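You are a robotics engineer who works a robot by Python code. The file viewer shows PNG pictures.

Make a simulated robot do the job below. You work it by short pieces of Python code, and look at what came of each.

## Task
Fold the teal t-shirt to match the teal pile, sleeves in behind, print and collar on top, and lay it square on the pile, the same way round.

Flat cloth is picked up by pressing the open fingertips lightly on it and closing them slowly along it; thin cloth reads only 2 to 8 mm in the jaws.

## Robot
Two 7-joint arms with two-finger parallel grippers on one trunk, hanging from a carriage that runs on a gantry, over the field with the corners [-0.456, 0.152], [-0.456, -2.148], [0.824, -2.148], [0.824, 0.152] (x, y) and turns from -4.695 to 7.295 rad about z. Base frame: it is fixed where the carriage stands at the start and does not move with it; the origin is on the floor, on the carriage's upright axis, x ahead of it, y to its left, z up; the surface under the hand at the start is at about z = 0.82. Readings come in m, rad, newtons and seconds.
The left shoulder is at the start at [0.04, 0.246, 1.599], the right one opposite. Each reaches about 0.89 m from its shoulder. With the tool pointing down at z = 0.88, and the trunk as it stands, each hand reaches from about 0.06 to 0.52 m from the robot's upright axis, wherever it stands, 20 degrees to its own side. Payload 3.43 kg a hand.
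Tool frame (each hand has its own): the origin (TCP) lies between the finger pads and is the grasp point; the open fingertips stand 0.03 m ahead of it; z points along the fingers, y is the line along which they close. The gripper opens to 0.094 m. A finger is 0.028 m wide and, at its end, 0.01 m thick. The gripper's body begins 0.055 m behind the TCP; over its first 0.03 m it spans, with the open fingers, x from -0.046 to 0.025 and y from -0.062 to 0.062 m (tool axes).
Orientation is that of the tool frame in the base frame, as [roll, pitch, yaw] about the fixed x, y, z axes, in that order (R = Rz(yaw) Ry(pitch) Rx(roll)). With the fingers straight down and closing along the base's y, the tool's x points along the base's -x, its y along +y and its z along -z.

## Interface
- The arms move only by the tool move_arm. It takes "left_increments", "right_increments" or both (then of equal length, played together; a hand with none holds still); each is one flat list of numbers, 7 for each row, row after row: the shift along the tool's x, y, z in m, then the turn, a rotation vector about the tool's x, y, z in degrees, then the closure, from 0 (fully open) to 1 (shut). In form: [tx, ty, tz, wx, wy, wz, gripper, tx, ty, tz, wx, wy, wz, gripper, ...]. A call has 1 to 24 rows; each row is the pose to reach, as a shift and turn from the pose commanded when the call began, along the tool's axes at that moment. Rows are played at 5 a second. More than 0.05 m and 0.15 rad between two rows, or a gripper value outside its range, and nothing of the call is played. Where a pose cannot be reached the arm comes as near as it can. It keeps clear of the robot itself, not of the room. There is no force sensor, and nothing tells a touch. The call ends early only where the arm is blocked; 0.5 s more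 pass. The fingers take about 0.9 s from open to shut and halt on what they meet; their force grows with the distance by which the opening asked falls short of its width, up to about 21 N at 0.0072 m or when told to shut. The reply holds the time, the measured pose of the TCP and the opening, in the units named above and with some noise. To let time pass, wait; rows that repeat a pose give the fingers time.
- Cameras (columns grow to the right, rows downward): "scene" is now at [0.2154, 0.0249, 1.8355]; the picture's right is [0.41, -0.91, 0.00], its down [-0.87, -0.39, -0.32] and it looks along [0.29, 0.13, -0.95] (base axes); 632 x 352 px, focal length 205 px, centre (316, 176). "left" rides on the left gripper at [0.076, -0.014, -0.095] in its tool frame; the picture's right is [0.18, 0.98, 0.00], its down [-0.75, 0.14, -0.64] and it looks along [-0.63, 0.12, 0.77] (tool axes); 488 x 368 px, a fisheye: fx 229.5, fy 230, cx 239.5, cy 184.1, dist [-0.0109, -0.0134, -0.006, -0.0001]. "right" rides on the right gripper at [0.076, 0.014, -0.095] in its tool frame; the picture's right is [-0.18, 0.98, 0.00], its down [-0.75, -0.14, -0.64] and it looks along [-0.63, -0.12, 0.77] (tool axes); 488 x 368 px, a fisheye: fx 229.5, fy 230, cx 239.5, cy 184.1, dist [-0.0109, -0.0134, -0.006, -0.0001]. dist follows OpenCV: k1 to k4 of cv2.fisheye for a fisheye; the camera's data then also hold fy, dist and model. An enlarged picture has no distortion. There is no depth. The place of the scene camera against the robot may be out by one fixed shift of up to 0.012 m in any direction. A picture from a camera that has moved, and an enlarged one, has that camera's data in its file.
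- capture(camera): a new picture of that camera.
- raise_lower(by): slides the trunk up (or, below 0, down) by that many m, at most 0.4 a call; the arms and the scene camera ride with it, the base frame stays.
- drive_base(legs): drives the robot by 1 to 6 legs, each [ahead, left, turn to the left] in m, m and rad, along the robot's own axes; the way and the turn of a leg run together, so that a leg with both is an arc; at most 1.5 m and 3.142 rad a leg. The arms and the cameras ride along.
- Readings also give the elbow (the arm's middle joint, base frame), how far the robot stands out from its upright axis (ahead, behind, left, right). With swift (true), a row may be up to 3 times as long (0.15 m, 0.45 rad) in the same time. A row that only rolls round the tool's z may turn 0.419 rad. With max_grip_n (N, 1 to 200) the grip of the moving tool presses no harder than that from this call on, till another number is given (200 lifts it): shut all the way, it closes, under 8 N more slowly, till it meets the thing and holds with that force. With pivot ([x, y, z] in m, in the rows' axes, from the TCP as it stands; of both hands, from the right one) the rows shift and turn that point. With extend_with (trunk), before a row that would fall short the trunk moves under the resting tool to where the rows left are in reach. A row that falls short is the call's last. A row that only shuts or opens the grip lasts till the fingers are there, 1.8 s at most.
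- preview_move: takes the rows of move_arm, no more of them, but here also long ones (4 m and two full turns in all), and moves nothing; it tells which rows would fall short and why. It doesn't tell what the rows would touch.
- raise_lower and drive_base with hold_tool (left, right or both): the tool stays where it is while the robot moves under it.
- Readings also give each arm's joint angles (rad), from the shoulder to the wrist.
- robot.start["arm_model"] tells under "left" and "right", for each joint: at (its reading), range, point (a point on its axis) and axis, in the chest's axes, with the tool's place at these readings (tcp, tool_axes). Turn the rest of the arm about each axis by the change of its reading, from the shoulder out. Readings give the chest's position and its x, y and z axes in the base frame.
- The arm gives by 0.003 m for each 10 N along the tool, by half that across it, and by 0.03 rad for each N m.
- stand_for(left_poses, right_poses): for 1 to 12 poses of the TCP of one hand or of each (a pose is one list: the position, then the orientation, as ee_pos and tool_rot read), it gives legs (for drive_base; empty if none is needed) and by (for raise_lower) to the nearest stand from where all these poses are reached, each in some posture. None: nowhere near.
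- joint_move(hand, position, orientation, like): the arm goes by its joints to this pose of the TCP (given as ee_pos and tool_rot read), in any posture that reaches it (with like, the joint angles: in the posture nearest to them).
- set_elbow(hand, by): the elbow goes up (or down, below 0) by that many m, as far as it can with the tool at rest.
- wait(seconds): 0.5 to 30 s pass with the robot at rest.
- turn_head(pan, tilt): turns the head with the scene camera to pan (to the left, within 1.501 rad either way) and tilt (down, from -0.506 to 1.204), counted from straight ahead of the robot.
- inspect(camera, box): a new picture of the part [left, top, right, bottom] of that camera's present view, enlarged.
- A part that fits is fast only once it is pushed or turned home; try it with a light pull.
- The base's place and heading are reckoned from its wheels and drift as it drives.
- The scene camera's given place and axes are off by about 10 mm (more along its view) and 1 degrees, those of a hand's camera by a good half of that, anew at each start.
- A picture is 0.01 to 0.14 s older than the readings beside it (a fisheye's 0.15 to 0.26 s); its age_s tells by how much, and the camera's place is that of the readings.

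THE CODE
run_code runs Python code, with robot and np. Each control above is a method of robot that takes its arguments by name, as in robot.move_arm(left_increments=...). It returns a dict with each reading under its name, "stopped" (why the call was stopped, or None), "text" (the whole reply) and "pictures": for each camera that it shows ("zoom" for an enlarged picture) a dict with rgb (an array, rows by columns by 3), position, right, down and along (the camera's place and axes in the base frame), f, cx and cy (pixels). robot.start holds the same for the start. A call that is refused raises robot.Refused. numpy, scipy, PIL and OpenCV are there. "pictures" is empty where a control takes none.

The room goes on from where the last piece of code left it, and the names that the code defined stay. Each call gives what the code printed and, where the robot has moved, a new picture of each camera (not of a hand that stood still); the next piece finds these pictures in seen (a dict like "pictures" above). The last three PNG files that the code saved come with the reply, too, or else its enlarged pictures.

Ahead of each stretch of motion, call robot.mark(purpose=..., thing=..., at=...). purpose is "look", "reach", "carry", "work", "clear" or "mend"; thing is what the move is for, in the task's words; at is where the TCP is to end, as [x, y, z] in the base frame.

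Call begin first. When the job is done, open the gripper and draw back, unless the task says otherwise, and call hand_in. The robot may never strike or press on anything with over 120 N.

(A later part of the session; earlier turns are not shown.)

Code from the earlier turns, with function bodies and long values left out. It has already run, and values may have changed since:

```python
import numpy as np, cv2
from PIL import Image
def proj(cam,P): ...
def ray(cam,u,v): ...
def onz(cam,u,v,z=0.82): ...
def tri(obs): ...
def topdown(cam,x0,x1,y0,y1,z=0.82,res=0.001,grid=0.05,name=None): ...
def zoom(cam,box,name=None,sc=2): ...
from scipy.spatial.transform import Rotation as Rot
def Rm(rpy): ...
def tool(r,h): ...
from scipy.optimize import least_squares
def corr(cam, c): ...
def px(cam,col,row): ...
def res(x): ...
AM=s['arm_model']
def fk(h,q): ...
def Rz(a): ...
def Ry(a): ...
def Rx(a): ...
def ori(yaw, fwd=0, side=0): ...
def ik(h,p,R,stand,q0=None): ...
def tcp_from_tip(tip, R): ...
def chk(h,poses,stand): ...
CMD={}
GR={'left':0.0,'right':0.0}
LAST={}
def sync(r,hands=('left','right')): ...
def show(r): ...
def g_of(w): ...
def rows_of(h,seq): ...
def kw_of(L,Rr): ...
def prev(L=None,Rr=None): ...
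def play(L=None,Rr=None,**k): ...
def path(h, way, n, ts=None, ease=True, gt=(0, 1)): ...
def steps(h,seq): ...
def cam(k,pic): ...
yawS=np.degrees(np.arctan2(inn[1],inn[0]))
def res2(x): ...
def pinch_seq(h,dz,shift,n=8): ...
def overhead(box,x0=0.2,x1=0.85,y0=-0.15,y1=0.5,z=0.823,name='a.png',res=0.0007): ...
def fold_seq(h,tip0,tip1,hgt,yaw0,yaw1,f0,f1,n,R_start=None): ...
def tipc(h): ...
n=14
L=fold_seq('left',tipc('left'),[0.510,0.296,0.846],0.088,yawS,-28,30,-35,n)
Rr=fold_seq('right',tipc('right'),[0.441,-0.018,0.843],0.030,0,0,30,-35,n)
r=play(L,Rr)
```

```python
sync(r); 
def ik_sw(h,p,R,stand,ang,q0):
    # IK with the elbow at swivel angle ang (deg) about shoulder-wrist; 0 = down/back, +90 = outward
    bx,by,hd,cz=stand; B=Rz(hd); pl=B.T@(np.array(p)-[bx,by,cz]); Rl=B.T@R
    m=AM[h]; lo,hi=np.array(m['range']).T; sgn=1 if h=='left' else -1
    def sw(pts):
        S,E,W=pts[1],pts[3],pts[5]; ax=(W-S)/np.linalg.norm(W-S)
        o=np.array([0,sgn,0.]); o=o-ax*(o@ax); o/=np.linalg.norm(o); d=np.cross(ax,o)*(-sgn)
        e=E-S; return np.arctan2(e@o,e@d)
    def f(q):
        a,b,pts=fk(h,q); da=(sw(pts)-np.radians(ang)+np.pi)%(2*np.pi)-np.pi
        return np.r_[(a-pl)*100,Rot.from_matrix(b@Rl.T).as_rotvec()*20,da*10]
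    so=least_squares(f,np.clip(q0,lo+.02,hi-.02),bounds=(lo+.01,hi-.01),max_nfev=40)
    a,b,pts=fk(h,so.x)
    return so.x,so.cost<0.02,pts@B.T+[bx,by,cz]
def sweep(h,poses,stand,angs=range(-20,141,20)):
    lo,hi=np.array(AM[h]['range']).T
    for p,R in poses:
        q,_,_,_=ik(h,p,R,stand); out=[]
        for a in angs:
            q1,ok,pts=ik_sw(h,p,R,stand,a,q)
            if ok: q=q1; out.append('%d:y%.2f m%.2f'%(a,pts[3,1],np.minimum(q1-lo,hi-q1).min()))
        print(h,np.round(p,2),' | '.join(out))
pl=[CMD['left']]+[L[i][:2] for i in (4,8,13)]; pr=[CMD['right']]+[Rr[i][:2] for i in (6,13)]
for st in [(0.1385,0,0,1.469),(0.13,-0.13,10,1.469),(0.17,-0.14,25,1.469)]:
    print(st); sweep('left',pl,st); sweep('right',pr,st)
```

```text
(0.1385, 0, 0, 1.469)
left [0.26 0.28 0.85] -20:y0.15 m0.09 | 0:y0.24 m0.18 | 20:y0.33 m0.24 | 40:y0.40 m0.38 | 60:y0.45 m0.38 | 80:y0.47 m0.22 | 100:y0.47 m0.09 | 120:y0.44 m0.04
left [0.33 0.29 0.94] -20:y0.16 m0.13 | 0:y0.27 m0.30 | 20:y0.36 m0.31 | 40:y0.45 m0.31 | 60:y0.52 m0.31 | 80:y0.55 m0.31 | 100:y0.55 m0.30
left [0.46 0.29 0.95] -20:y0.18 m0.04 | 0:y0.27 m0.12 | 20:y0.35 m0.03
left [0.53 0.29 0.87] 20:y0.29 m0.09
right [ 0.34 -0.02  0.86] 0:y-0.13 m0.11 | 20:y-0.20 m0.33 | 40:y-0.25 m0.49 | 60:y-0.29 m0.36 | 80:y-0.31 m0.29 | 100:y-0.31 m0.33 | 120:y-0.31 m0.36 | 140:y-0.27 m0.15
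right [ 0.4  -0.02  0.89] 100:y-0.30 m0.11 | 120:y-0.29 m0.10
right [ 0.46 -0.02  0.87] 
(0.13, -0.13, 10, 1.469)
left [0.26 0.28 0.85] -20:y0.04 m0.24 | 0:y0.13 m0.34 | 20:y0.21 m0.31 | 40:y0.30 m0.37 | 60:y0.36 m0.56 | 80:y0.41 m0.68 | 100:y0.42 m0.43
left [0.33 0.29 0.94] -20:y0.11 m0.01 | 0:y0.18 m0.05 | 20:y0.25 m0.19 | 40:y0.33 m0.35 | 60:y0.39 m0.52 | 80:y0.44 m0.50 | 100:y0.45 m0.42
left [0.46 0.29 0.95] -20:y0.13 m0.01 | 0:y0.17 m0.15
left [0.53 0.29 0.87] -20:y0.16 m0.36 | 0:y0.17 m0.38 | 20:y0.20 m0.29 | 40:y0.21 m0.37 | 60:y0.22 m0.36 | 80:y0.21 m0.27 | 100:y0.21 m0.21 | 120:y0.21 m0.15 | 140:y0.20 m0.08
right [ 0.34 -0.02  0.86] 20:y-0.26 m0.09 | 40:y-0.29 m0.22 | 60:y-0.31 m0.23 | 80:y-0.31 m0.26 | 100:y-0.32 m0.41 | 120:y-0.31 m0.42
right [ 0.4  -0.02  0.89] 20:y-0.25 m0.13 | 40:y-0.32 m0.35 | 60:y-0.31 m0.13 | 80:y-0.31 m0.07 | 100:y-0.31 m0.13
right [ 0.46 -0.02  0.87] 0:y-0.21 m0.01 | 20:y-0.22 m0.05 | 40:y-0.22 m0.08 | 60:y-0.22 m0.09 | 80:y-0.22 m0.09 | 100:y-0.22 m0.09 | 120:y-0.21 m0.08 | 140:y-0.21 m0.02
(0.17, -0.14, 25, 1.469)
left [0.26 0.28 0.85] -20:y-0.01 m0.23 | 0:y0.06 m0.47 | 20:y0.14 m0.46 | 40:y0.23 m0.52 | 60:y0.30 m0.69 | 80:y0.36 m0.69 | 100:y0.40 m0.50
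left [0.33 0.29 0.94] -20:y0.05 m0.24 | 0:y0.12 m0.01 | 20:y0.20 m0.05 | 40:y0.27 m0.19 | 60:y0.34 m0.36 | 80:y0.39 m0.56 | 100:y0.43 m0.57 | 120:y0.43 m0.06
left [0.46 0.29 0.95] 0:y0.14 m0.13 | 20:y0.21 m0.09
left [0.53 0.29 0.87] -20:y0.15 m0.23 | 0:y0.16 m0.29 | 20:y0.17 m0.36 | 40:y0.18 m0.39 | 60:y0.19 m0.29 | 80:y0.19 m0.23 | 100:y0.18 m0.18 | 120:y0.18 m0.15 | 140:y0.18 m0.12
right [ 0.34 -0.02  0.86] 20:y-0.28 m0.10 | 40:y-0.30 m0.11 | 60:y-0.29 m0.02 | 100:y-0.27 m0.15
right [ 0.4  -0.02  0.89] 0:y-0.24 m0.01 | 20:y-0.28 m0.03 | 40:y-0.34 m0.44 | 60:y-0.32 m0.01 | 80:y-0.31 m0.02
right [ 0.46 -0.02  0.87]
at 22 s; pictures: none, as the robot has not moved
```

```python
def rv2m(a,t):
    K=np.array([[0,-a[2],a[1]],[a[2],0,-a[0]],[-a[1],a[0],0]]); return np.eye(3)+np.sin(t)*K+(1-np.cos(t))*K@K
MM={}
for h in('left','right'):
    m=AM[h]; A=np.array(m['axis']); A/=np.linalg.norm(A,axis=1)[:,None]; U,_,Vt=np.linalg.svd(np.array(m['tool_axes']).T)
    MM[h]=(np.array(m['point']),A,np.array(m['at']),np.array(m['tcp']),U@Vt,*np.array(m['range']).T)
def fkj(h,q):
    Pn,A,at,tcp,T,lo,hi=MM[h]; R=np.eye(3); t=np.zeros(3); pts=np.zeros((7,3)); ax=np.zeros((7,3))
    for i in range(7):
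        pts[i]=R@Pn[i]+t; ax[i]=R@A[i]; Ri=rv2m(A[i],q[i]-at[i]); t=t+R@(Pn[i]-Ri@Pn[i]); R=R@Ri
    p=R@tcp+t; J=np.vstack([np.cross(ax,p-pts).T,ax.T*0.2]); return p,R@T,pts,J
def solve(h,q,pl,Rl,it=30):
    q=np.array(q,float)
    for i in range(it):
        p,R,pts,J=fkj(h,q); e=np.r_[pl-p,0.2*Rot.from_matrix(Rl@R.T).as_rotvec()]
        if np.linalg.norm(e)<2e-4: return q,True,pts,J
        dq=J.T@np.linalg.solve(J@J.T+1e-4*np.eye(6),e); q=q+dq*min(1,0.3/np.abs(dq).max())
    return q,False,pts,J
def manifold(h,p,R,stand):
    bx,by,hd,cz=stand; B=Rz(hd); pl=B.T@(np.array(p)-[bx,by,cz]); Rl=B.T@R; lo,hi=MM[h][5:]
    q0,e,ea,_=ik(h,p,R,stand); q0,ok,pts,J=solve(h,q0,pl,Rl)
    if not ok: return []
    out=[]
    for sg in(1,-1):
        q=q0.copy(); J=fkj(h,q)[3]; nv=np.linalg.svd(J)[2][-1]; nv=nv*np.sign(nv[2])*sg; br=[]
        for k in range(45):
            q,ok,pts,J=solve(h,q+nv*0.12*(k>0),pl,Rl,8)
            mg=np.minimum(q-lo,hi-q).min()
            if not ok or mg<-0.15: break
            if mg>0: br.append((q.copy(),mg,pts@B.T+[bx,by,cz],pts))
            n2=np.linalg.svd(J)[2][-1]; nv=n2*np.sign(n2@nv)
        out=br[::-1]+out if sg<0 else br
    return out
def rep(h,poses,stand):
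    for p,R in poses:
        M=manifold(h,p,R,stand)
        if not M: print(h,np.round(p,2),'NONE'); continue
        b=max(M,key=lambda m:m[1]); ys=[m[2][3,1] for m in M]
        print(h,np.round(p,2),'best margin %.2f'%b[1],'q',np.round(b[0],2),'elbow',np.round(b[2][3],2),'y range %.2f..%.2f'%(min(ys),max(ys)),'q3 %.1f..%.1f'%(M[0][0][2],M[-1][0][2]))
for st in [(0.1385,0,0,1.469),(0.13,-0.16,12,1.469),(0.16,-0.17,22,1.469),(0.13,-0.12,25,1.469)]:
    print(st); rep('left',pl,st); rep('right',pr,st)
```

```text
(0.1385, 0, 0, 1.469)
left [0.26 0.28 0.85] best margin 0.47 q [-0.69  0.62 -0.81  1.87  0.97 -0.69  0.79] elbow [0.01 0.42 1.23] y range 0.14..0.47 q3 -2.5..0.1
left [0.33 0.29 0.94] best margin 0.31 q [-0.76  0.59 -0.02  2.2  -0.72 -1.11  1.38] elbow [0.01 0.43 1.24] y range 0.13..0.56 q3 -2.5..0.3
left [0.46 0.29 0.95] best margin 0.12 q [-0.19  0.05  0.06  1.84  0.04 -1.89 -0.25] elbow [0.14 0.27 1.13] y range 0.17..0.36 q3 -0.4..0.6
left [0.53 0.29 0.87] best margin 0.11 q [ 0.23  0.14 -0.25  1.12  0.01 -1.89 -0.34] elbow [0.28 0.29 1.15] y range 0.17..0.29 q3 1.4..-2.1
right [ 0.34 -0.02  0.86] best margin 0.49 q [-0.44  0.09 -1.    1.62  0.97 -0.63  0.06] elbow [ 0.05 -0.25  1.15] y range -0.31..-0.12 q3 -2.2..-0.4
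right [ 0.4  -0.02  0.89] best margin 0.45 q [-0.1   0.06 -0.93  1.64  0.98 -1.56 -0.05] elbow [ 0.16 -0.24  1.13] y range -0.30..-0.20 q3 -0.9..-2.0
right [ 0.46 -0.02  0.87] best margin 0.14 q [ 0.15 -0.26 -0.33  1.07  0.17 -1.86  0.25] elbow [ 0.26 -0.15  1.15] y range -0.16..-0.11 q3 -0.5..-1.9
(0.13, -0.16, 12, 1.469)
left [0.26 0.28 0.85] best margin 0.71 q [ 0.33  1.19 -1.83  1.81  0.56 -0.77  1.67] elbow [0.1  0.39 1.32] y range -0.04..0.40 q3 -2.5..0.8
left [0.33 0.29 0.94] best margin 0.58 q [-0.34  1.12 -0.29  1.93 -0.89 -0.64  1.66] elbow [0.03 0.38 1.31] y range -0.01..0.41 q3 0.6..-1.0
left [0.46 0.29 0.95] best margin 0.17 q [ 0.1   0.14  0.15  1.51  0.01 -1.84 -0.54] elbow [0.17 0.15 1.14] y range 0.12..0.22 q3 -0.4..0.6
left [0.53 0.29 0.87] best margin 0.42 q [ 0.63  0.09 -0.38  0.45  0.54 -1.58 -1.06] elbow [0.33 0.15 1.21] y range 0.14..0.19 q3 -0.3..-0.5
right [ 0.34 -0.02  0.86] best margin 0.39 q [ 0.45 -0.01 -1.89  1.33  0.19 -1.47  1.89] elbow [ 0.35 -0.33  1.16] y range -0.33..-0.26 q3 -1.9..-0.9
right [ 0.4  -0.02  0.89] best margin 0.31 q [ 0.04 -0.09 -0.82  1.42 -0.26 -1.54  1.29] elbow [ 0.24 -0.33  1.13] y range -0.33..-0.25 q3 -0.8..-1.6
right [ 0.46 -0.02  0.87] best margin 0.05 q [ 0.64 -0.35 -0.15  0.23 -0.87 -1.39  1.41] elbow [ 0.4  -0.23  1.23] y range -0.24..-0.22 q3 -0.2..-0.1
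(0.16, -0.17, 22, 1.469)
left [0.26 0.28 0.85] best margin 0.73 q [ 0.38  1.16 -1.78  1.79  0.43 -0.7   1.57] elbow [0.04 0.37 1.32] y range -0.06..0.38 q3 -2.5..0.8
left [0.33 0.29 0.94] best margin 0.63 q [ 0.34  1.21 -1.05  1.89 -0.82 -0.56  1.73] elbow [0.05 0.38 1.34] y range -0.01..0.39 q3 0.4..-1.3
left [0.46 0.29 0.95] best margin 0.18 q [ 0.18  0.12 -0.    1.44 -0.03 -1.83 -0.54] elbow [0.17 0.15 1.14] y range 0.13..0.21 q3 -0.6..0.5
left [0.53 0.29 0.87] best margin 0.33 q [ 0.72  0.03 -0.48  0.37 -0.01 -1.54 -0.59] elbow [0.33 0.16 1.23] y range 0.14..0.17 q3 -0.4..-0.5
right [ 0.34 -0.02  0.86] best margin 0.41 q [ 0.44  0.01 -1.85  1.36  0.03 -1.56  2.16] elbow [ 0.41 -0.31  1.16] y range -0.31..-0.27 q3 -1.8..-0.9
right [ 0.4  -0.02  0.89] best margin 0.39 q [-0.04 -0.01 -0.81  1.54 -0.16 -1.54  1.35] elbow [ 0.29 -0.36  1.13] y range -0.36..-0.25 q3 -0.7..-1.3
right [ 0.46 -0.02  0.87] best margin 0.26 q [ 0.94 -0.11 -1.87  0.67 -1.18  0.34  2.74] elbow [ 0.51 -0.22  1.27] y range -0.24..-0.21 q3 -0.2..-1.9
(0.13, -0.12, 25, 1.469)
left [0.26 0.28 0.85] best margin 0.71 q [ 0.47  1.03 -1.82  1.81  0.4  -0.83  1.54] elbow [0.02 0.4  1.29] y range -0.03..0.42 q3 -2.5..0.5
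left [0.33 0.29 0.94] best margin 0.63 q [ 0.87  1.05 -1.63  1.88 -0.82 -0.58  1.96] elbow [0.08 0.43 1.34] y range 0.03..0.44 q3 0.3..-1.8
left [0.46 0.29 0.95] best margin 0.18 q [ 0.26  0.06 -0.17  1.36 -0.   -1.82 -0.44] elbow [0.16 0.18 1.15] y range 0.17..0.22 q3 -0.7..0.3
left [0.53 0.29 0.87] NONE
right [ 0.34 -0.02  0.86] best margin 0.47 q [ 0.41  0.13 -1.97  1.44  0.92 -1.54  1.44] elbow [ 0.39 -0.29  1.15] y range -0.30..-0.26 q3 -1.7..-0.7
right [ 0.4  -0.02  0.89] best margin 0.46 q [-0.14  0.06 -0.6   1.67 -0.37 -1.55  1.41] elbow [ 0.25 -0.34  1.13] y range -0.34..-0.26 q3 -0.8..-1.2
right [ 0.46 -0.02  0.87] best margin 0.13 q [ 0.19 -0.27 -0.23  1.04  0.86 -1.83 -0.11] elbow [ 0.31 -0.2   1.16] y range -0.23..-0.16 q3 -0.2..-1.5
at 22 s; pictures: none, as the robot has not moved
```

```python
def pose_base(r):
    c=r['chest position']; a=np.array(r['chest axes'])[0]; return np.array([c[0],c[1],np.degrees(np.arctan2(a[1],a[0])),c[2]])
def leg_to(frm,to):
    d=Rz(frm[2])[:2,:2].T@(np.array(to[:2])-frm[:2]); th=np.radians(to[2]-frm[2])
    if abs(th)>1e-4: d=Rz(-np.degrees(th)/2)[:2,:2]@d/(np.sin(th/2)/(th/2))
    return [float(d[0]),float(d[1]),float(th)]
b=pose_base(LAST['r']); leg=leg_to(b,[0.168,-0.16,22]); print(b,leg)
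robot.mark(purpose='mend',thing='bring the left elbow away from the wall, holding the t-shirt',at=[float(v) for v in CMD['left'][0]])
r=robot.drive_base(legs=[leg],hold_tool='both'); show(r); print(r['text'][-250:]); print(pose_base(r))
```

```text
[ 0.1385 -0.0008 -0.0917  1.469 ] [-0.0012972877181649967, -0.1629122696947144, 0.3855724340734213]
t 26.4 stopped None base [0.1686, -0.1582, 0.377] chest [0.1678, -0.1573, 1.47] out [0.283, 0.099, 0.604, 0.308]
  left [0.264  0.2876 0.8539] dev [-0.5  3.2 -0.9] ang 0.6 w 0.0035 q [-0.459, 1.002, -0.714, 1.81, 0.295, -0.613, 1.15] elb [-0.05, 0.3188, 1.2805]
  right [ 0.3398 -0.0128  0.8557] dev [-0.9  2.4 -0.3] ang 0.4 w 0.0024 q [0.29, -0.075, -1.944, 1.203, 1.162, -1.471, 1.147] elb [0.3537, -0.2888, 1.1439]
[-0.623, 0.158]
robot x, y, heading: [0.1686, -0.1582, 0.377]
stands out: [0.283, 0.099, 0.604, 0.308]
chest position: [0.1678, -0.1573, 1.47]
chest axes: [[0.929, 0.3702, 0.0001], [-0.3702, 0.929, 0.0], [0.0, 0.0, 1.0]]
head pan, tilt: [0.422, 1.25]
[ 0.1678 -0.1573 21.7269  1.47  ]
at 26 s; pictures: scene, left
```

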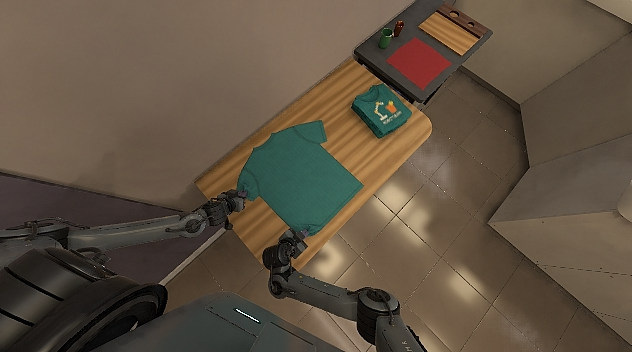

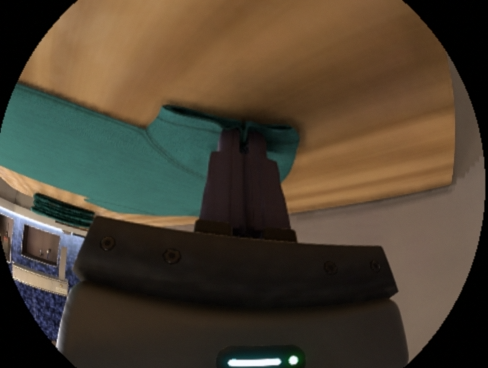

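```python
sync(r)
zoom('left',[170,80,320,180],'b.png'); zoom('right',[150,90,300,190],'c.png')
zc=overhead([215,105,385,255])
n=16
L=fold_seq('left',tipc('left'),[0.510,0.297,0.846],0.088,yawS,-22,30,-33,n)
Rr=fold_seq('right',tipc('right'),[0.441,-0.016,0.843],0.030,0,0,30,-33,n)
print(steps('left',L),steps('right',Rr)); r=prev(L,Rr); print(r)
```

```text
(np.float64(0.031137875304955886), 0.11319791734672877) (np.float64(0.013231059385254153), 0.08563447748371592)
left hand would fall short: row 14, 15, 16 (row 14: the arm can't take that pose from this posture; short by 0.012 m and 0.052 rad; another posture of the arm reaches the last pose; with extend_with the robot looks for a place from which the rows are in reach)
{'stopped': None, 'text': "left hand would fall short: row 14, 15, 16 (row 14: the arm can't take that pose from this posture; short by 0.012 m and 0.052 rad; another posture of the arm reaches the last pose; with extend_with the robot looks for a place from which the rows are in reach)", 'left hand would fall short': "row 14, 15, 16 (row 14: the arm can't take that pose from this posture; short by 0.012 m and 0.052 rad; another posture of the arm reaches the last pose; with extend_with the robot looks for a place from which the rows are in reach)", 'pictures': {}}
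at 26 s; pictures: scene, b.png, c.png, a.png
```

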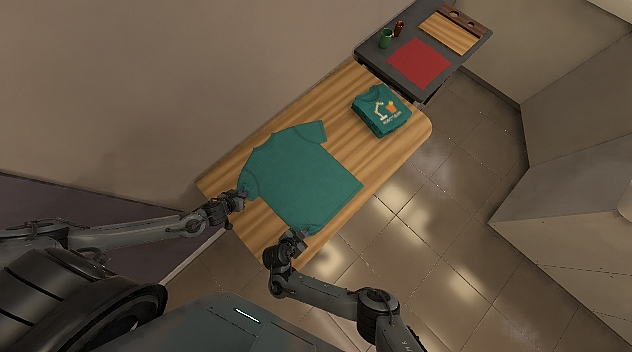

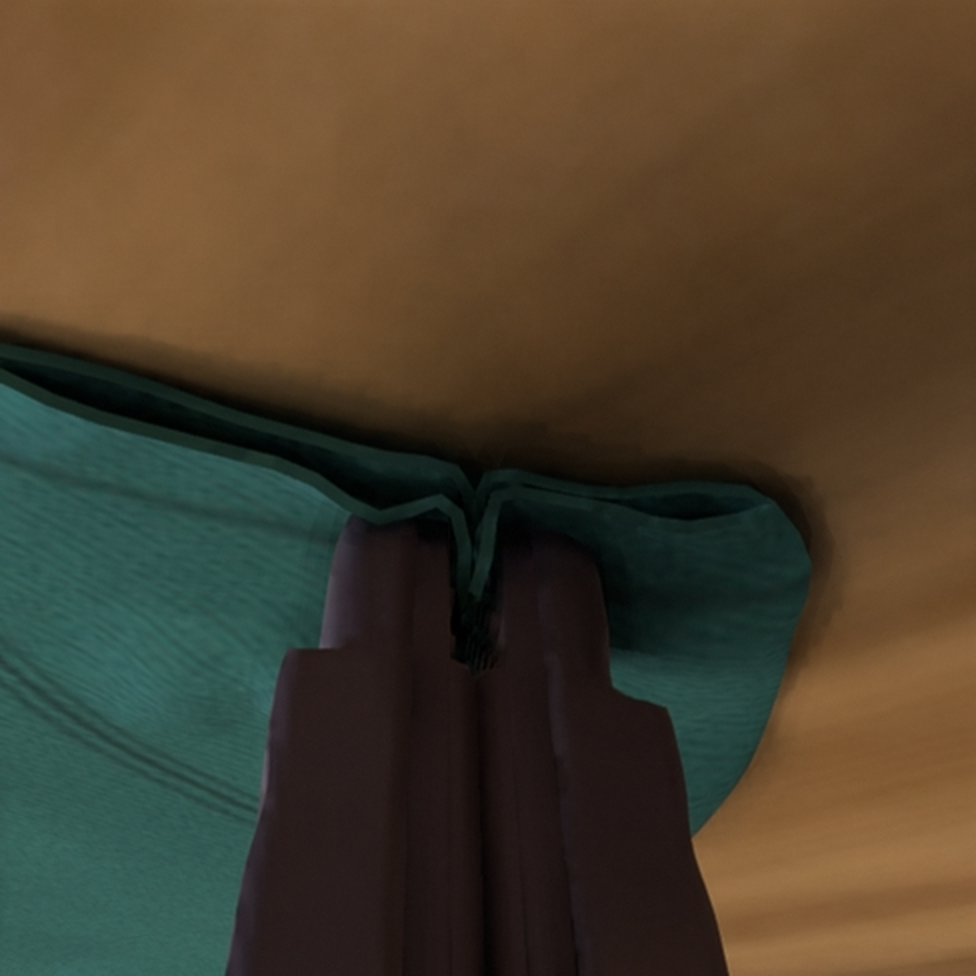

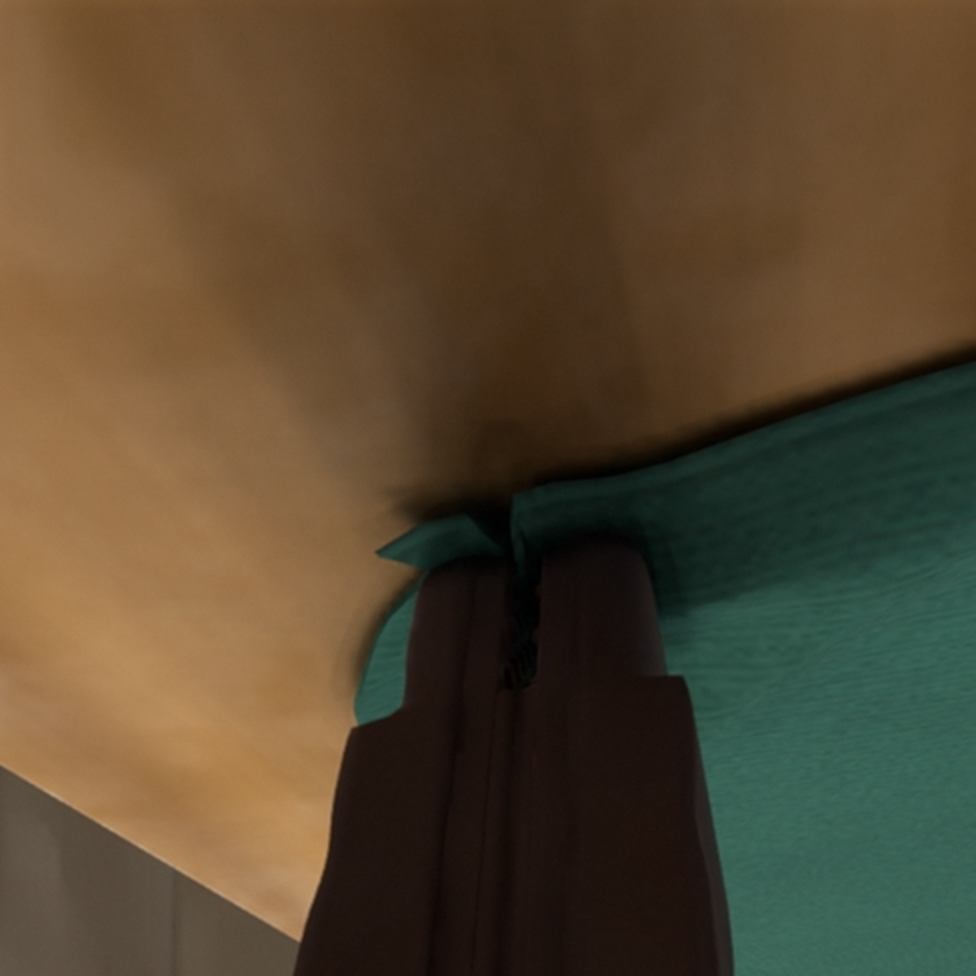

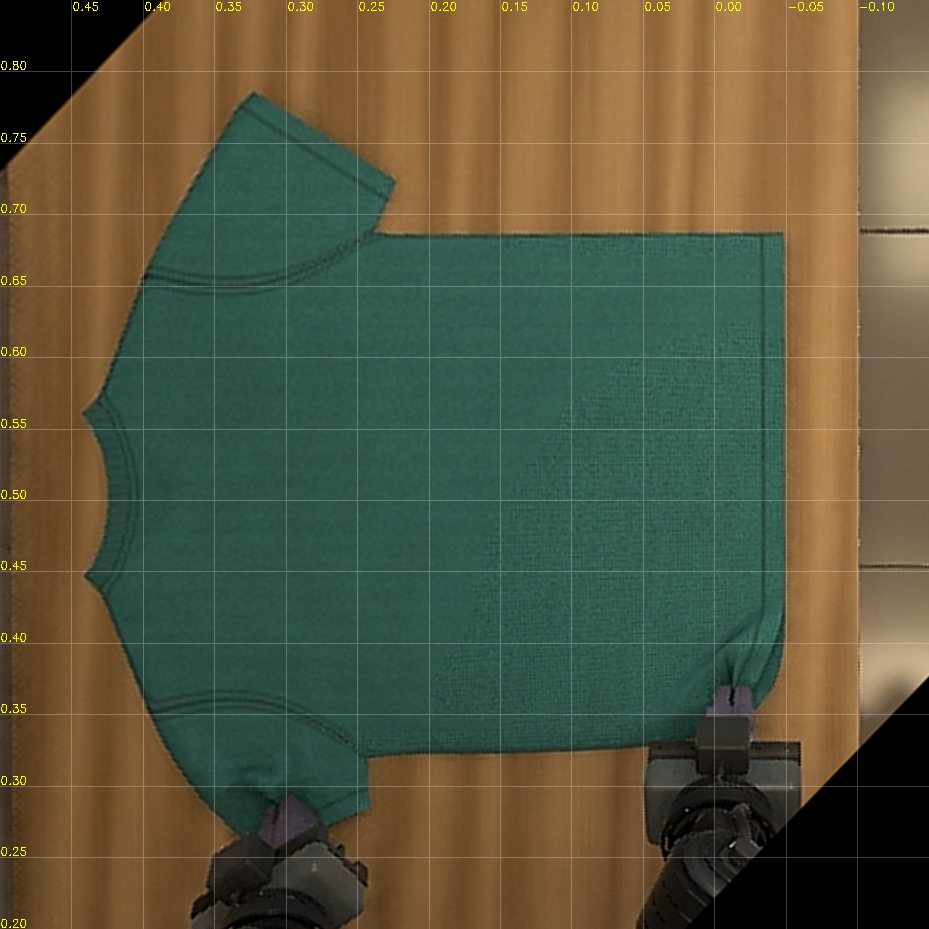

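```python
for y1,f1 in [(-22,-28),(-10,-33),(0,-33),(-15,-28),(-22,-22)]:
    L=fold_seq('left',tipc('left'),[0.513,0.299,0.846],0.088,yawS,y1,30,f1,n)
    print(y1,f1,robot.preview_move(**kw_of(L,Rr))['text'][:170])
```

```text
-22 -28 every row is in reach
-10 -33 left hand would fall short: row 13, 14, 15, 16 (row 13: the arm can't take that pose from this posture; short by 0.004 m and 0.017 rad; the last pose is in reach with the
0 -33 left hand would fall short: row 13, 14, 15, 16 (row 13: joint 5 at its end (1 is at the shoulder); short by 0.008 m and 0.035 rad; the last pose is in reach with the trun
-15 -28 left hand would fall short: row 14, 15, 16 (row 14: the arm can't take that pose from this posture; short by 0.006 m and 0.035 rad; another posture of the arm reaches the
-22 -22 every row is in reach
at 26 s; pictures: scene
```

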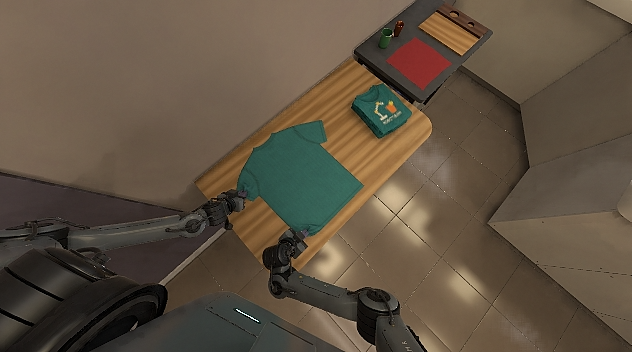

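```python
def play(L=None,Rr=None,check=True,**k):
    if check:
        t=robot.preview_move(**kw_of(L,Rr))['text']
        if 'every row is in reach' not in t: raise RuntimeError(t)
    r=robot.move_arm(**kw_of(L,Rr),**k)
    for h,q in(('left',L),('right',Rr)):
        if q: CMD[h]=(np.array(q[-1][0]),q[-1][1]); GR[h]=q[-1][2]
    show(r)
    if r['stopped']:
        sync(r); raise RuntimeError(r['stopped'])
    return r
L=fold_seq('left',tipc('left'),[0.513,0.299,0.846],0.088,yawS,-26,30,-26,n)
robot.mark(purpose='work',thing='fold the near side and sleeve of the teal t-shirt in',at=[float(v) for v in L[-1][0]])
r=play(L,Rr)
zc=overhead([215,105,385,255]); zoom('left',[60,20,420,260],'b.png'); zoom('right',[60,20,420,260],'c.png')
```

```text
t 32.5 stopped None base [0.1686, -0.1583, 0.377] chest [0.1677, -0.1574, 1.4699] out [0.614, 0.094, 0.335, 0.311]
  left [0.5251 0.2921 0.8719] dev [ 0.3 -1.1 -1.1] ang 0.4 w 0.0034 q [0.925, 0.059, -0.771, 0.07, -0.997, -1.07, 0.36] elb [0.3804, 0.1903, 1.2819]
  right [ 0.4578 -0.0162  0.8696] dev [ 0.5 -0.2  1.4] ang 0.2 w 0.0024 q [0.667, -0.075, -1.019, 0.604, -1.45, -0.496, 2.4] elb [0.4803, -0.2404, 1.2183]
at 33 s; pictures: scene, right, left, a.png, b.png, c.png
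```

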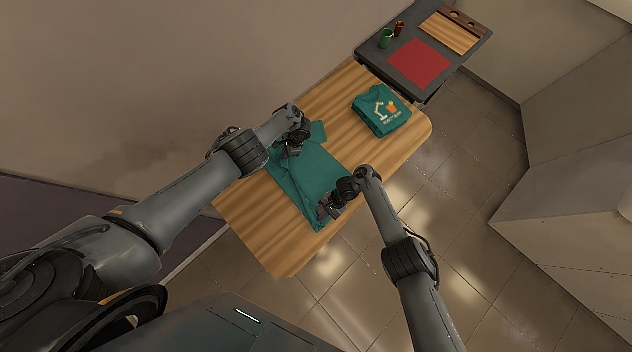

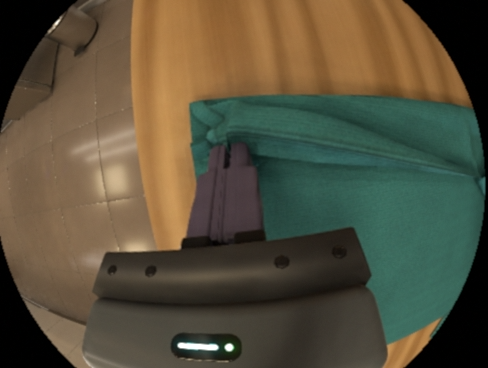

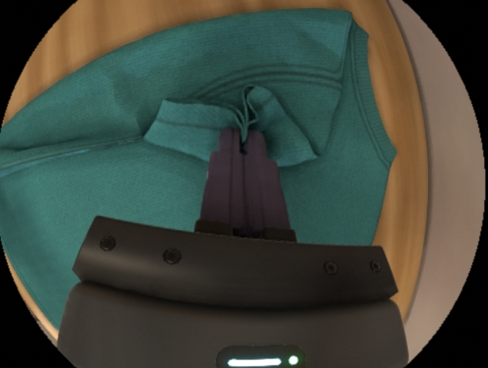

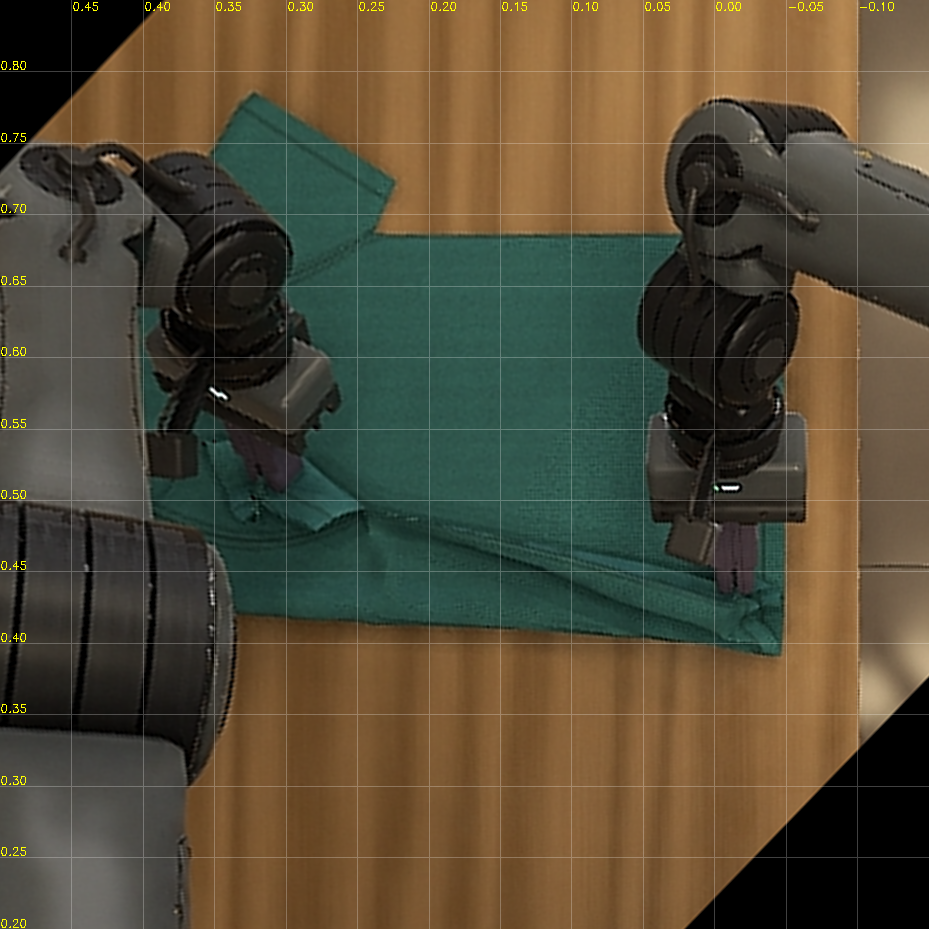

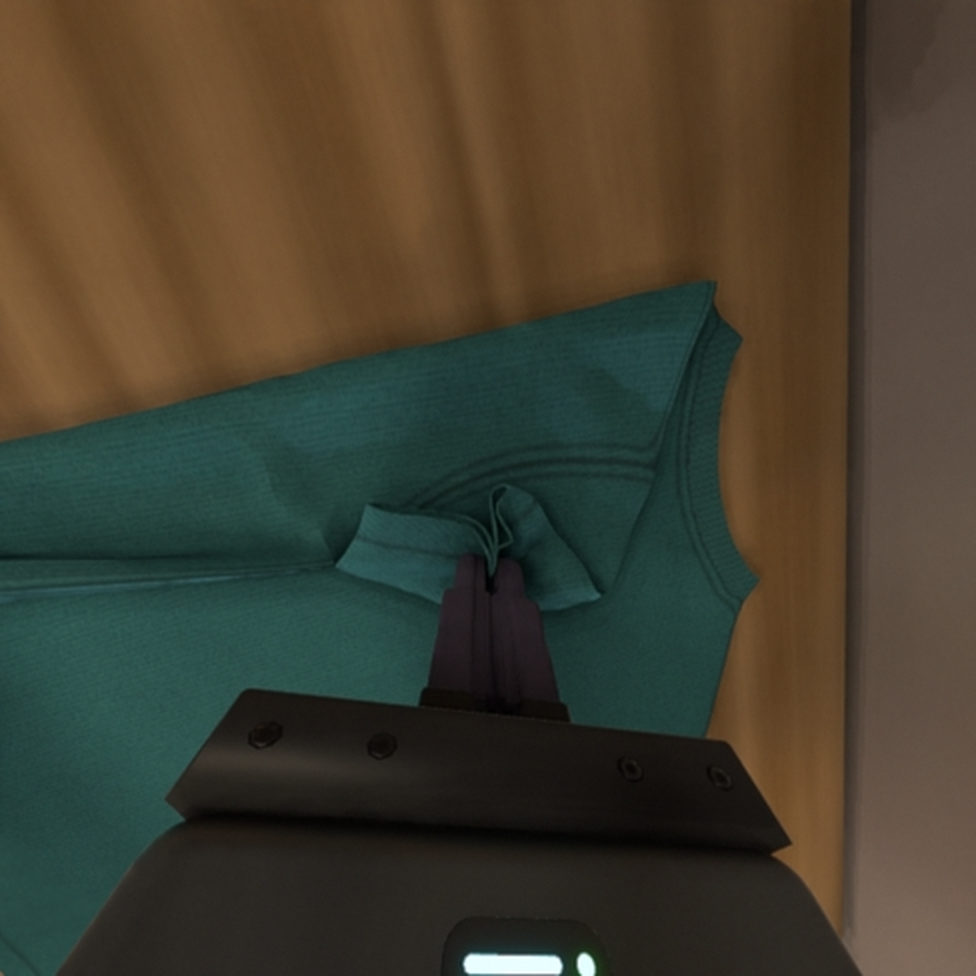

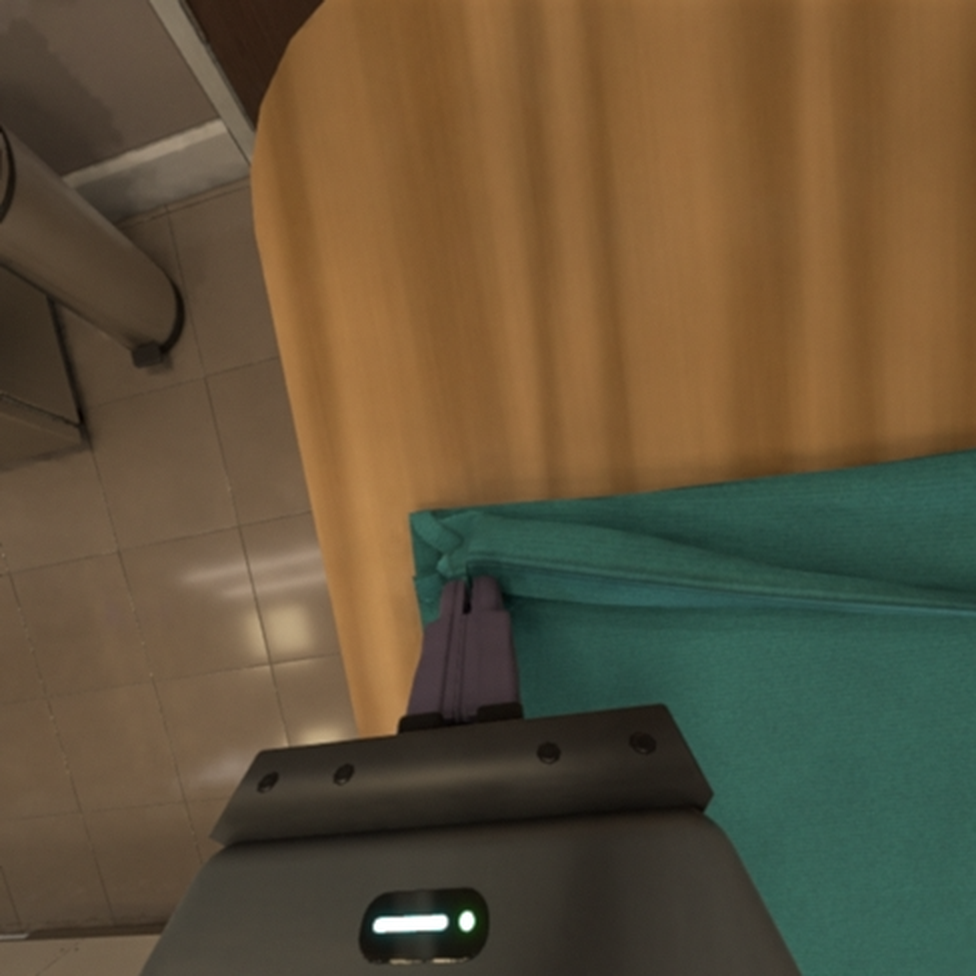

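```python
def both_top(x0,x1,y0,y1,z=0.825,res=0.0006,name='a.png',grid=0.02,pics=None):
    ims=[]
    for h in('left','right'):
        pc=(pics or {}).get(h) or robot.capture(camera=h)['pictures'][h]
        ims.append(topdown(cam(h,pc),x0,x1,y0,y1,z=z,res=res,grid=grid))
    Image.fromarray(np.vstack(ims)).save(name)
both_top(0.36,0.62,-0.1,0.5,res=0.0005)
```

```text
at 33 s; pictures: a.png
```

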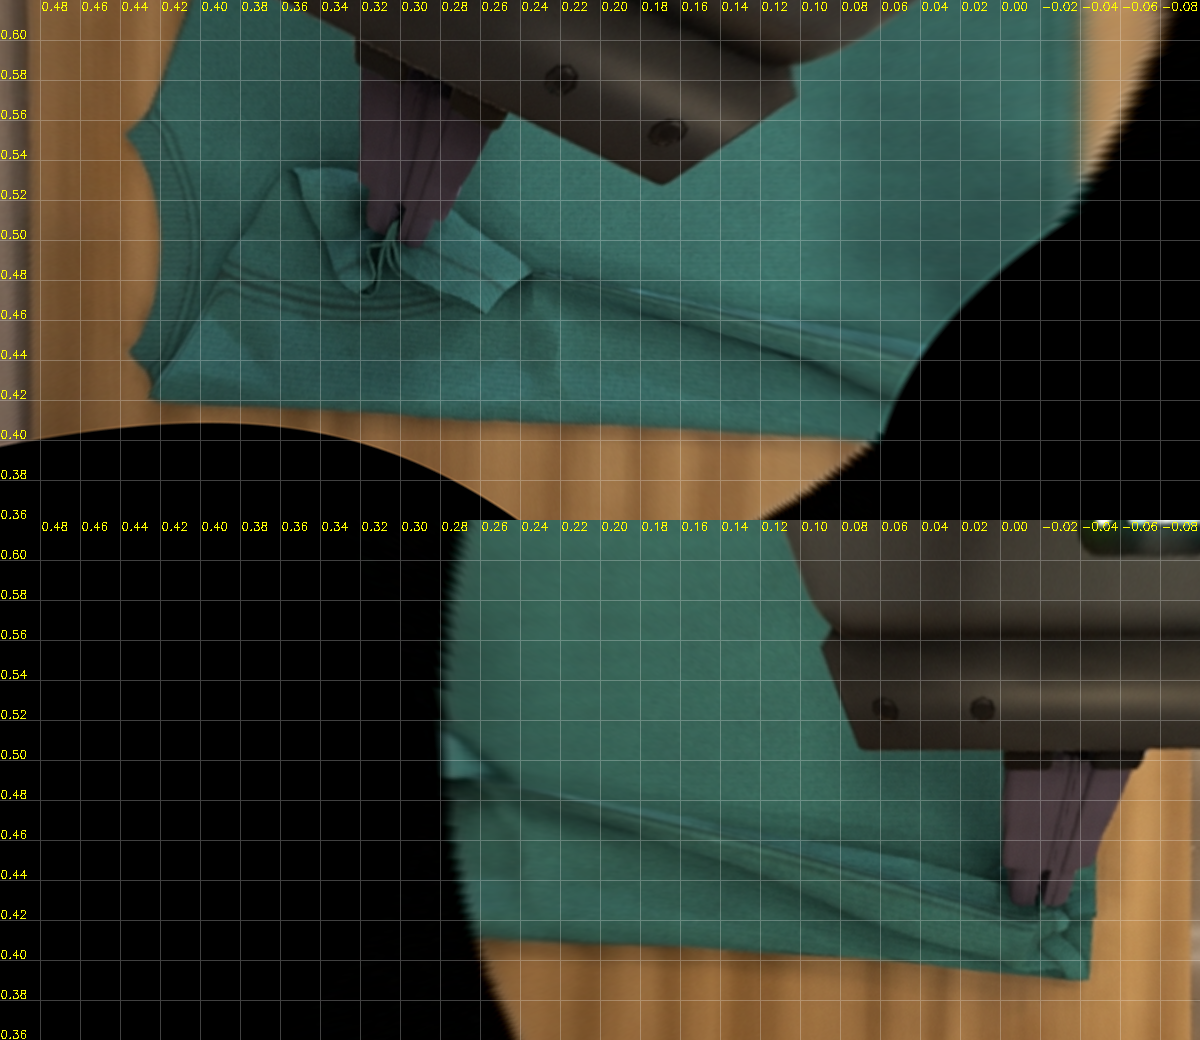

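```python
Lf=list(L)
back=[Lf[i] for i in (14,13,12,11,10,9,8,7,6,5)]
robot.mark(purpose='mend',thing='straighten the near fold line of the teal t-shirt',at=[float(v) for v in back[-1][0]])
r=play(back,None)
zc=overhead([215,105,385,255]); zoom('left',[60,20,420,260],'b.png'); both_top(0.30,0.6,-0.1,0.5,res=0.0006,name='c.png')
```

```text
t 37.8 stopped None base [0.1686, -0.1583, 0.377] chest [0.1678, -0.1574, 1.4702] out [0.52, 0.094, 0.412, 0.311]
  left [0.3421 0.2955 0.9432] dev [ 7.5 -0.   2.9] ang 1.8 w 0.0034 q [-0.201, -0.216, 0.344, 1.925, 0.744, -1.504, -1.323] elb [0.0991, 0.0136, 1.1378]
  right [ 0.4578 -0.0164  0.8695] dev [ 0.5 -0.4  1.3] ang 0.1 w 0.0024 q [0.667, -0.075, -1.019, 0.604, -1.449, -0.496, 2.4] elb [0.4803, -0.2404, 1.2183]
at 38 s; pictures: scene, left, a.png, b.png, c.png
```

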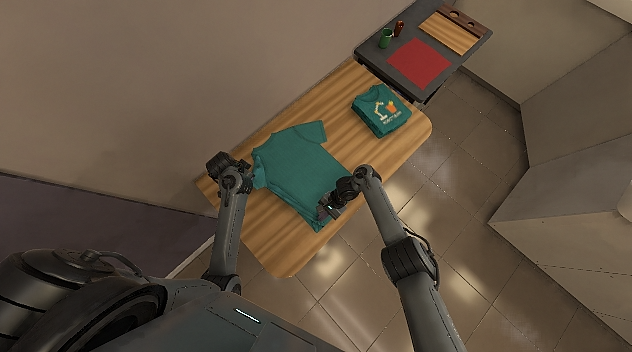

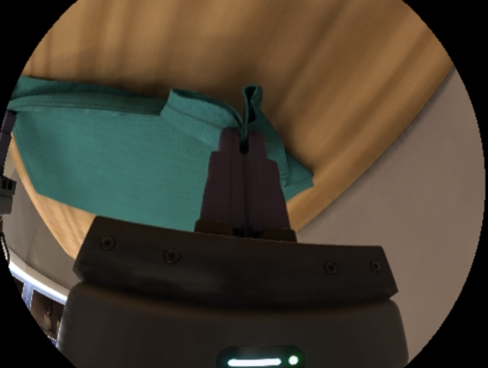

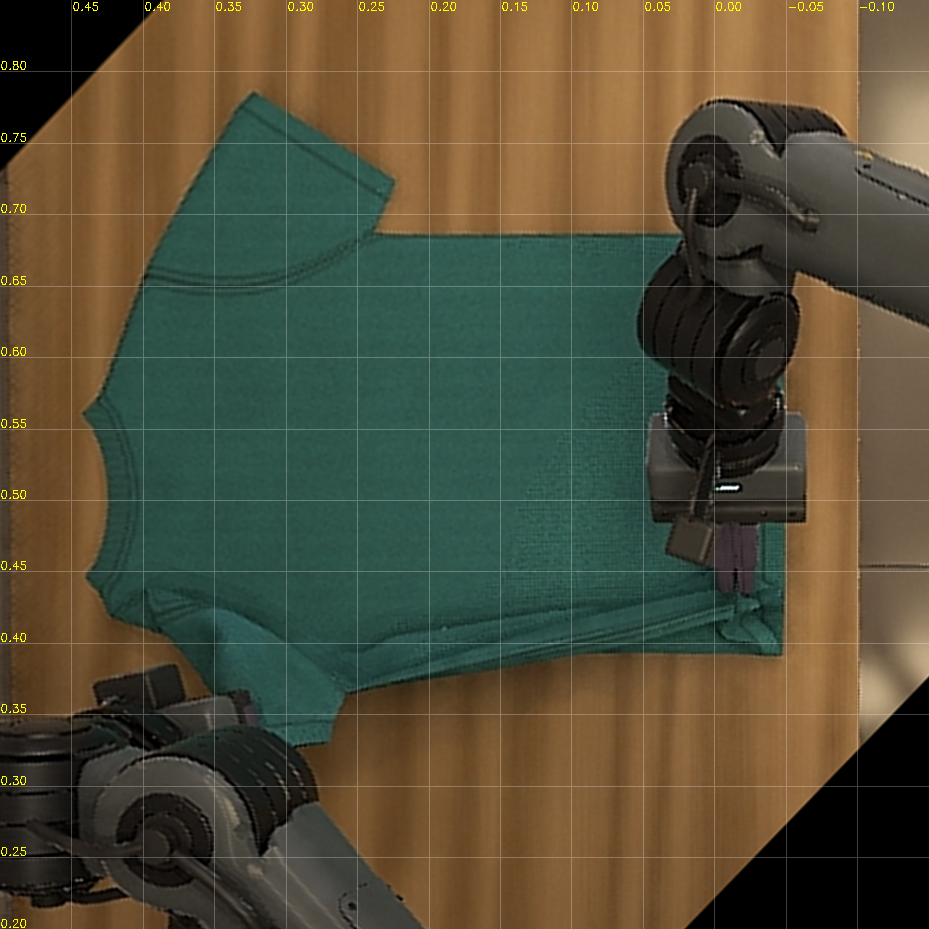

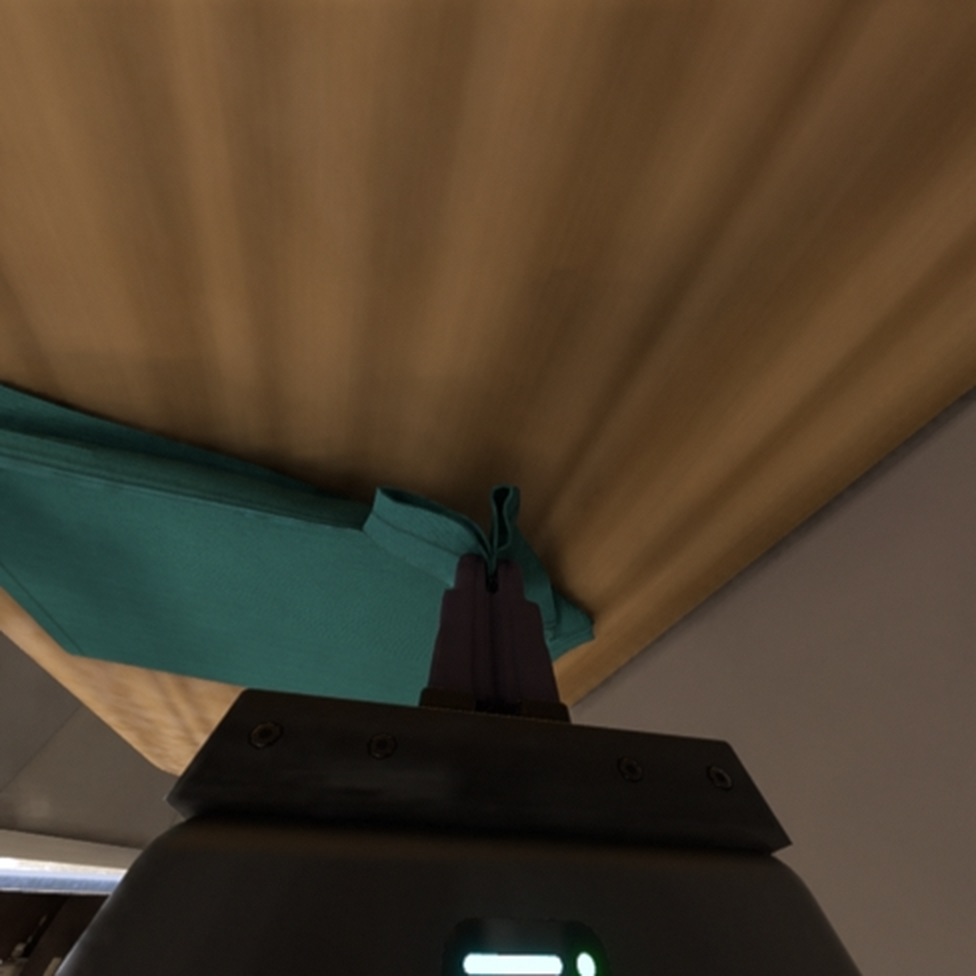

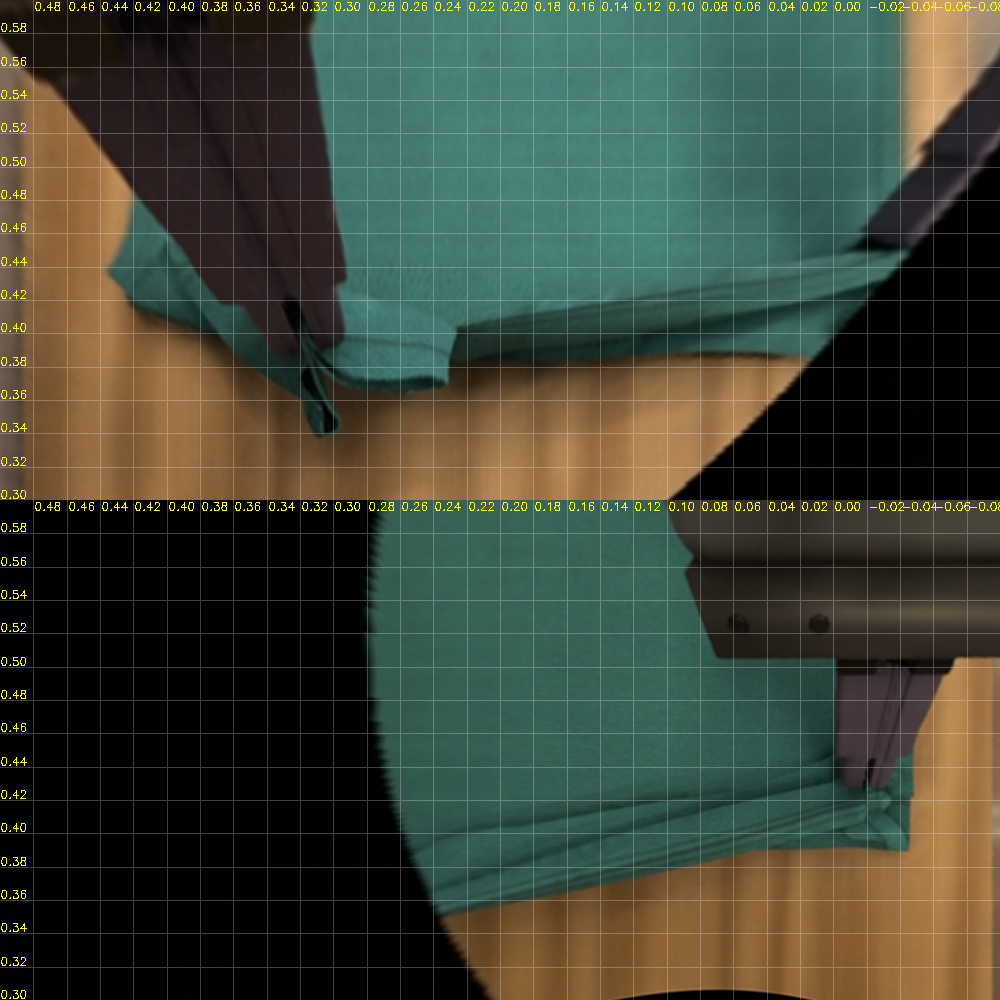

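```python
Rb=ori(26,18)
back=path('left',[(np.array([0.305,0.297,0.878])-ori(20,14)@[0,0,0.03],ori(20,14),1.0),(np.array([0.283,0.297,0.845])-Rb@[0,0,0.03],Rb,1.0)],6)
r=play(back,None)
zc=overhead([215,105,385,255]); zoom('left',[60,20,420,260],'b.png')
```

```text
Traceback (most recent call last):
  File "code25", line 4, in <module>
    r=play(back,None)
  File "code22", line 5, in play
    if 'every row is in reach' not in t: raise RuntimeError(t)
                                         ^^^^^^^^^^^^^^^^^^^^^
RuntimeError: left hand would fall short: row 1, 2, 3, 4, 5, 6 (row 1: the arm would meet the robot's body; short by 0.01 m and 0.035 rad; another posture of the arm reaches the last pose; with extend_with the robot looks for a place from which the rows are in reach)
at 38 s; pictures: scene
```

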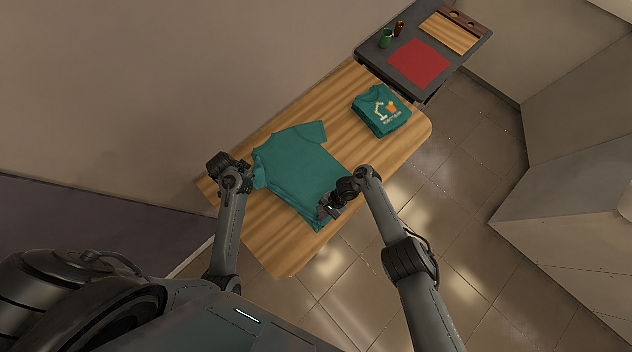

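```python
print(robot.preview_move(left_increments=[0,0,0,0,0,0,1])['text'])
print(Rot.from_matrix(CMD['left'][1]).as_euler('xyz'),LAST['r']['left_tool_rot'])
for y1,f1 in [(26,18),(14,10),(10,0),(0,0),(0,-10),(-10,0),(-15,-10),(0,15),(30,0)]:
    Rb=ori(y1,f1)
    back=path('left',[(np.array([0.283,0.297,0.845])-Rb@[0,0,0.03],Rb,1.0)],6)
    print(y1,f1,robot.preview_move(**kw_of(back,None))['text'][:150])
st=pose_base(LAST['r'])
for m in manifold('left',*tool(LAST['r'],'left'),st)[::3]: print(np.round(m[0],2),round(m[1],2),np.round(m[2][3],2))
```

```text
every row is in reach
[-3.1416  0.1857 -2.9276] [3.139, 0.162, -2.948]
26 18 left hand would fall short: row 1, 2, 3, 4, 5, 6 (row 1: the arm would meet the robot's body; short by 0.01 m and 0.035 rad; another posture of the ar
14 10 left hand would fall short: row 1, 2, 3, 4, 5, 6 (row 1: the arm would meet the robot's body; short by 0.009 m and 0.0 rad; another posture of the arm
10 0 every row is in reach
0 0 every row is in reach
0 -10 every row is in reach
-10 0 every row is in reach
-15 -10 every row is in reach
0 15 left hand would fall short: row 1, 2, 3, 4, 5, 6 (row 1: the arm would meet the robot's body; short by 0.01 m and 0.035 rad; another posture of the ar
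30 0 every row is in reach
[-0.08 -0.18  0.3   1.84  1.43 -1.5  -1.95] 0.04 [0.14 0.04 1.13]
[-0.14 -0.19  0.3   1.88  1.18 -1.51 -1.7 ] 0.22 [0.12 0.03 1.13]
[-0.18 -0.2   0.32  1.91  0.91 -1.51 -1.47] 0.2 [0.11 0.02 1.14]
[-0.21 -0.22  0.36  1.93  0.64 -1.51 -1.24] 0.18 [0.1  0.01 1.14]
[-0.23 -0.24  0.42  1.95  0.36 -1.51 -1.02] 0.16 [0.09 0.   1.14]
[-0.24 -0.26  0.48  1.96  0.08 -1.5  -0.8 ] 0.15 [0.09 0.   1.14]
[-0.23 -0.26  0.52  1.96 -0.11 -1.5  -0.66] 0.14 [0.09 0.   1.14]
[-0.22 -0.26  0.59  1.95 -0.38 -1.51 -0.44] 0.14 [0.1  0.   1.14]
[-0.19 -0.26  0.65  1.93 -0.66 -1.51 -0.22] 0.14 [0.1  0.01 1.14]
[-0.16 -0.24  0.71  1.91 -0.93 -1.51  0.01] 0.16 [0.11 0.02 1.14]
[-0.12 -0.21  0.75  1.87 -1.2  -1.51  0.24] 0.19 [0.12 0.03 1.13]
[-0.08 -0.17  0.76  1.83 -1.45 -1.5   0.49] 0.02 [0.12 0.05 1.13]
at 38 s; pictures: scene
```

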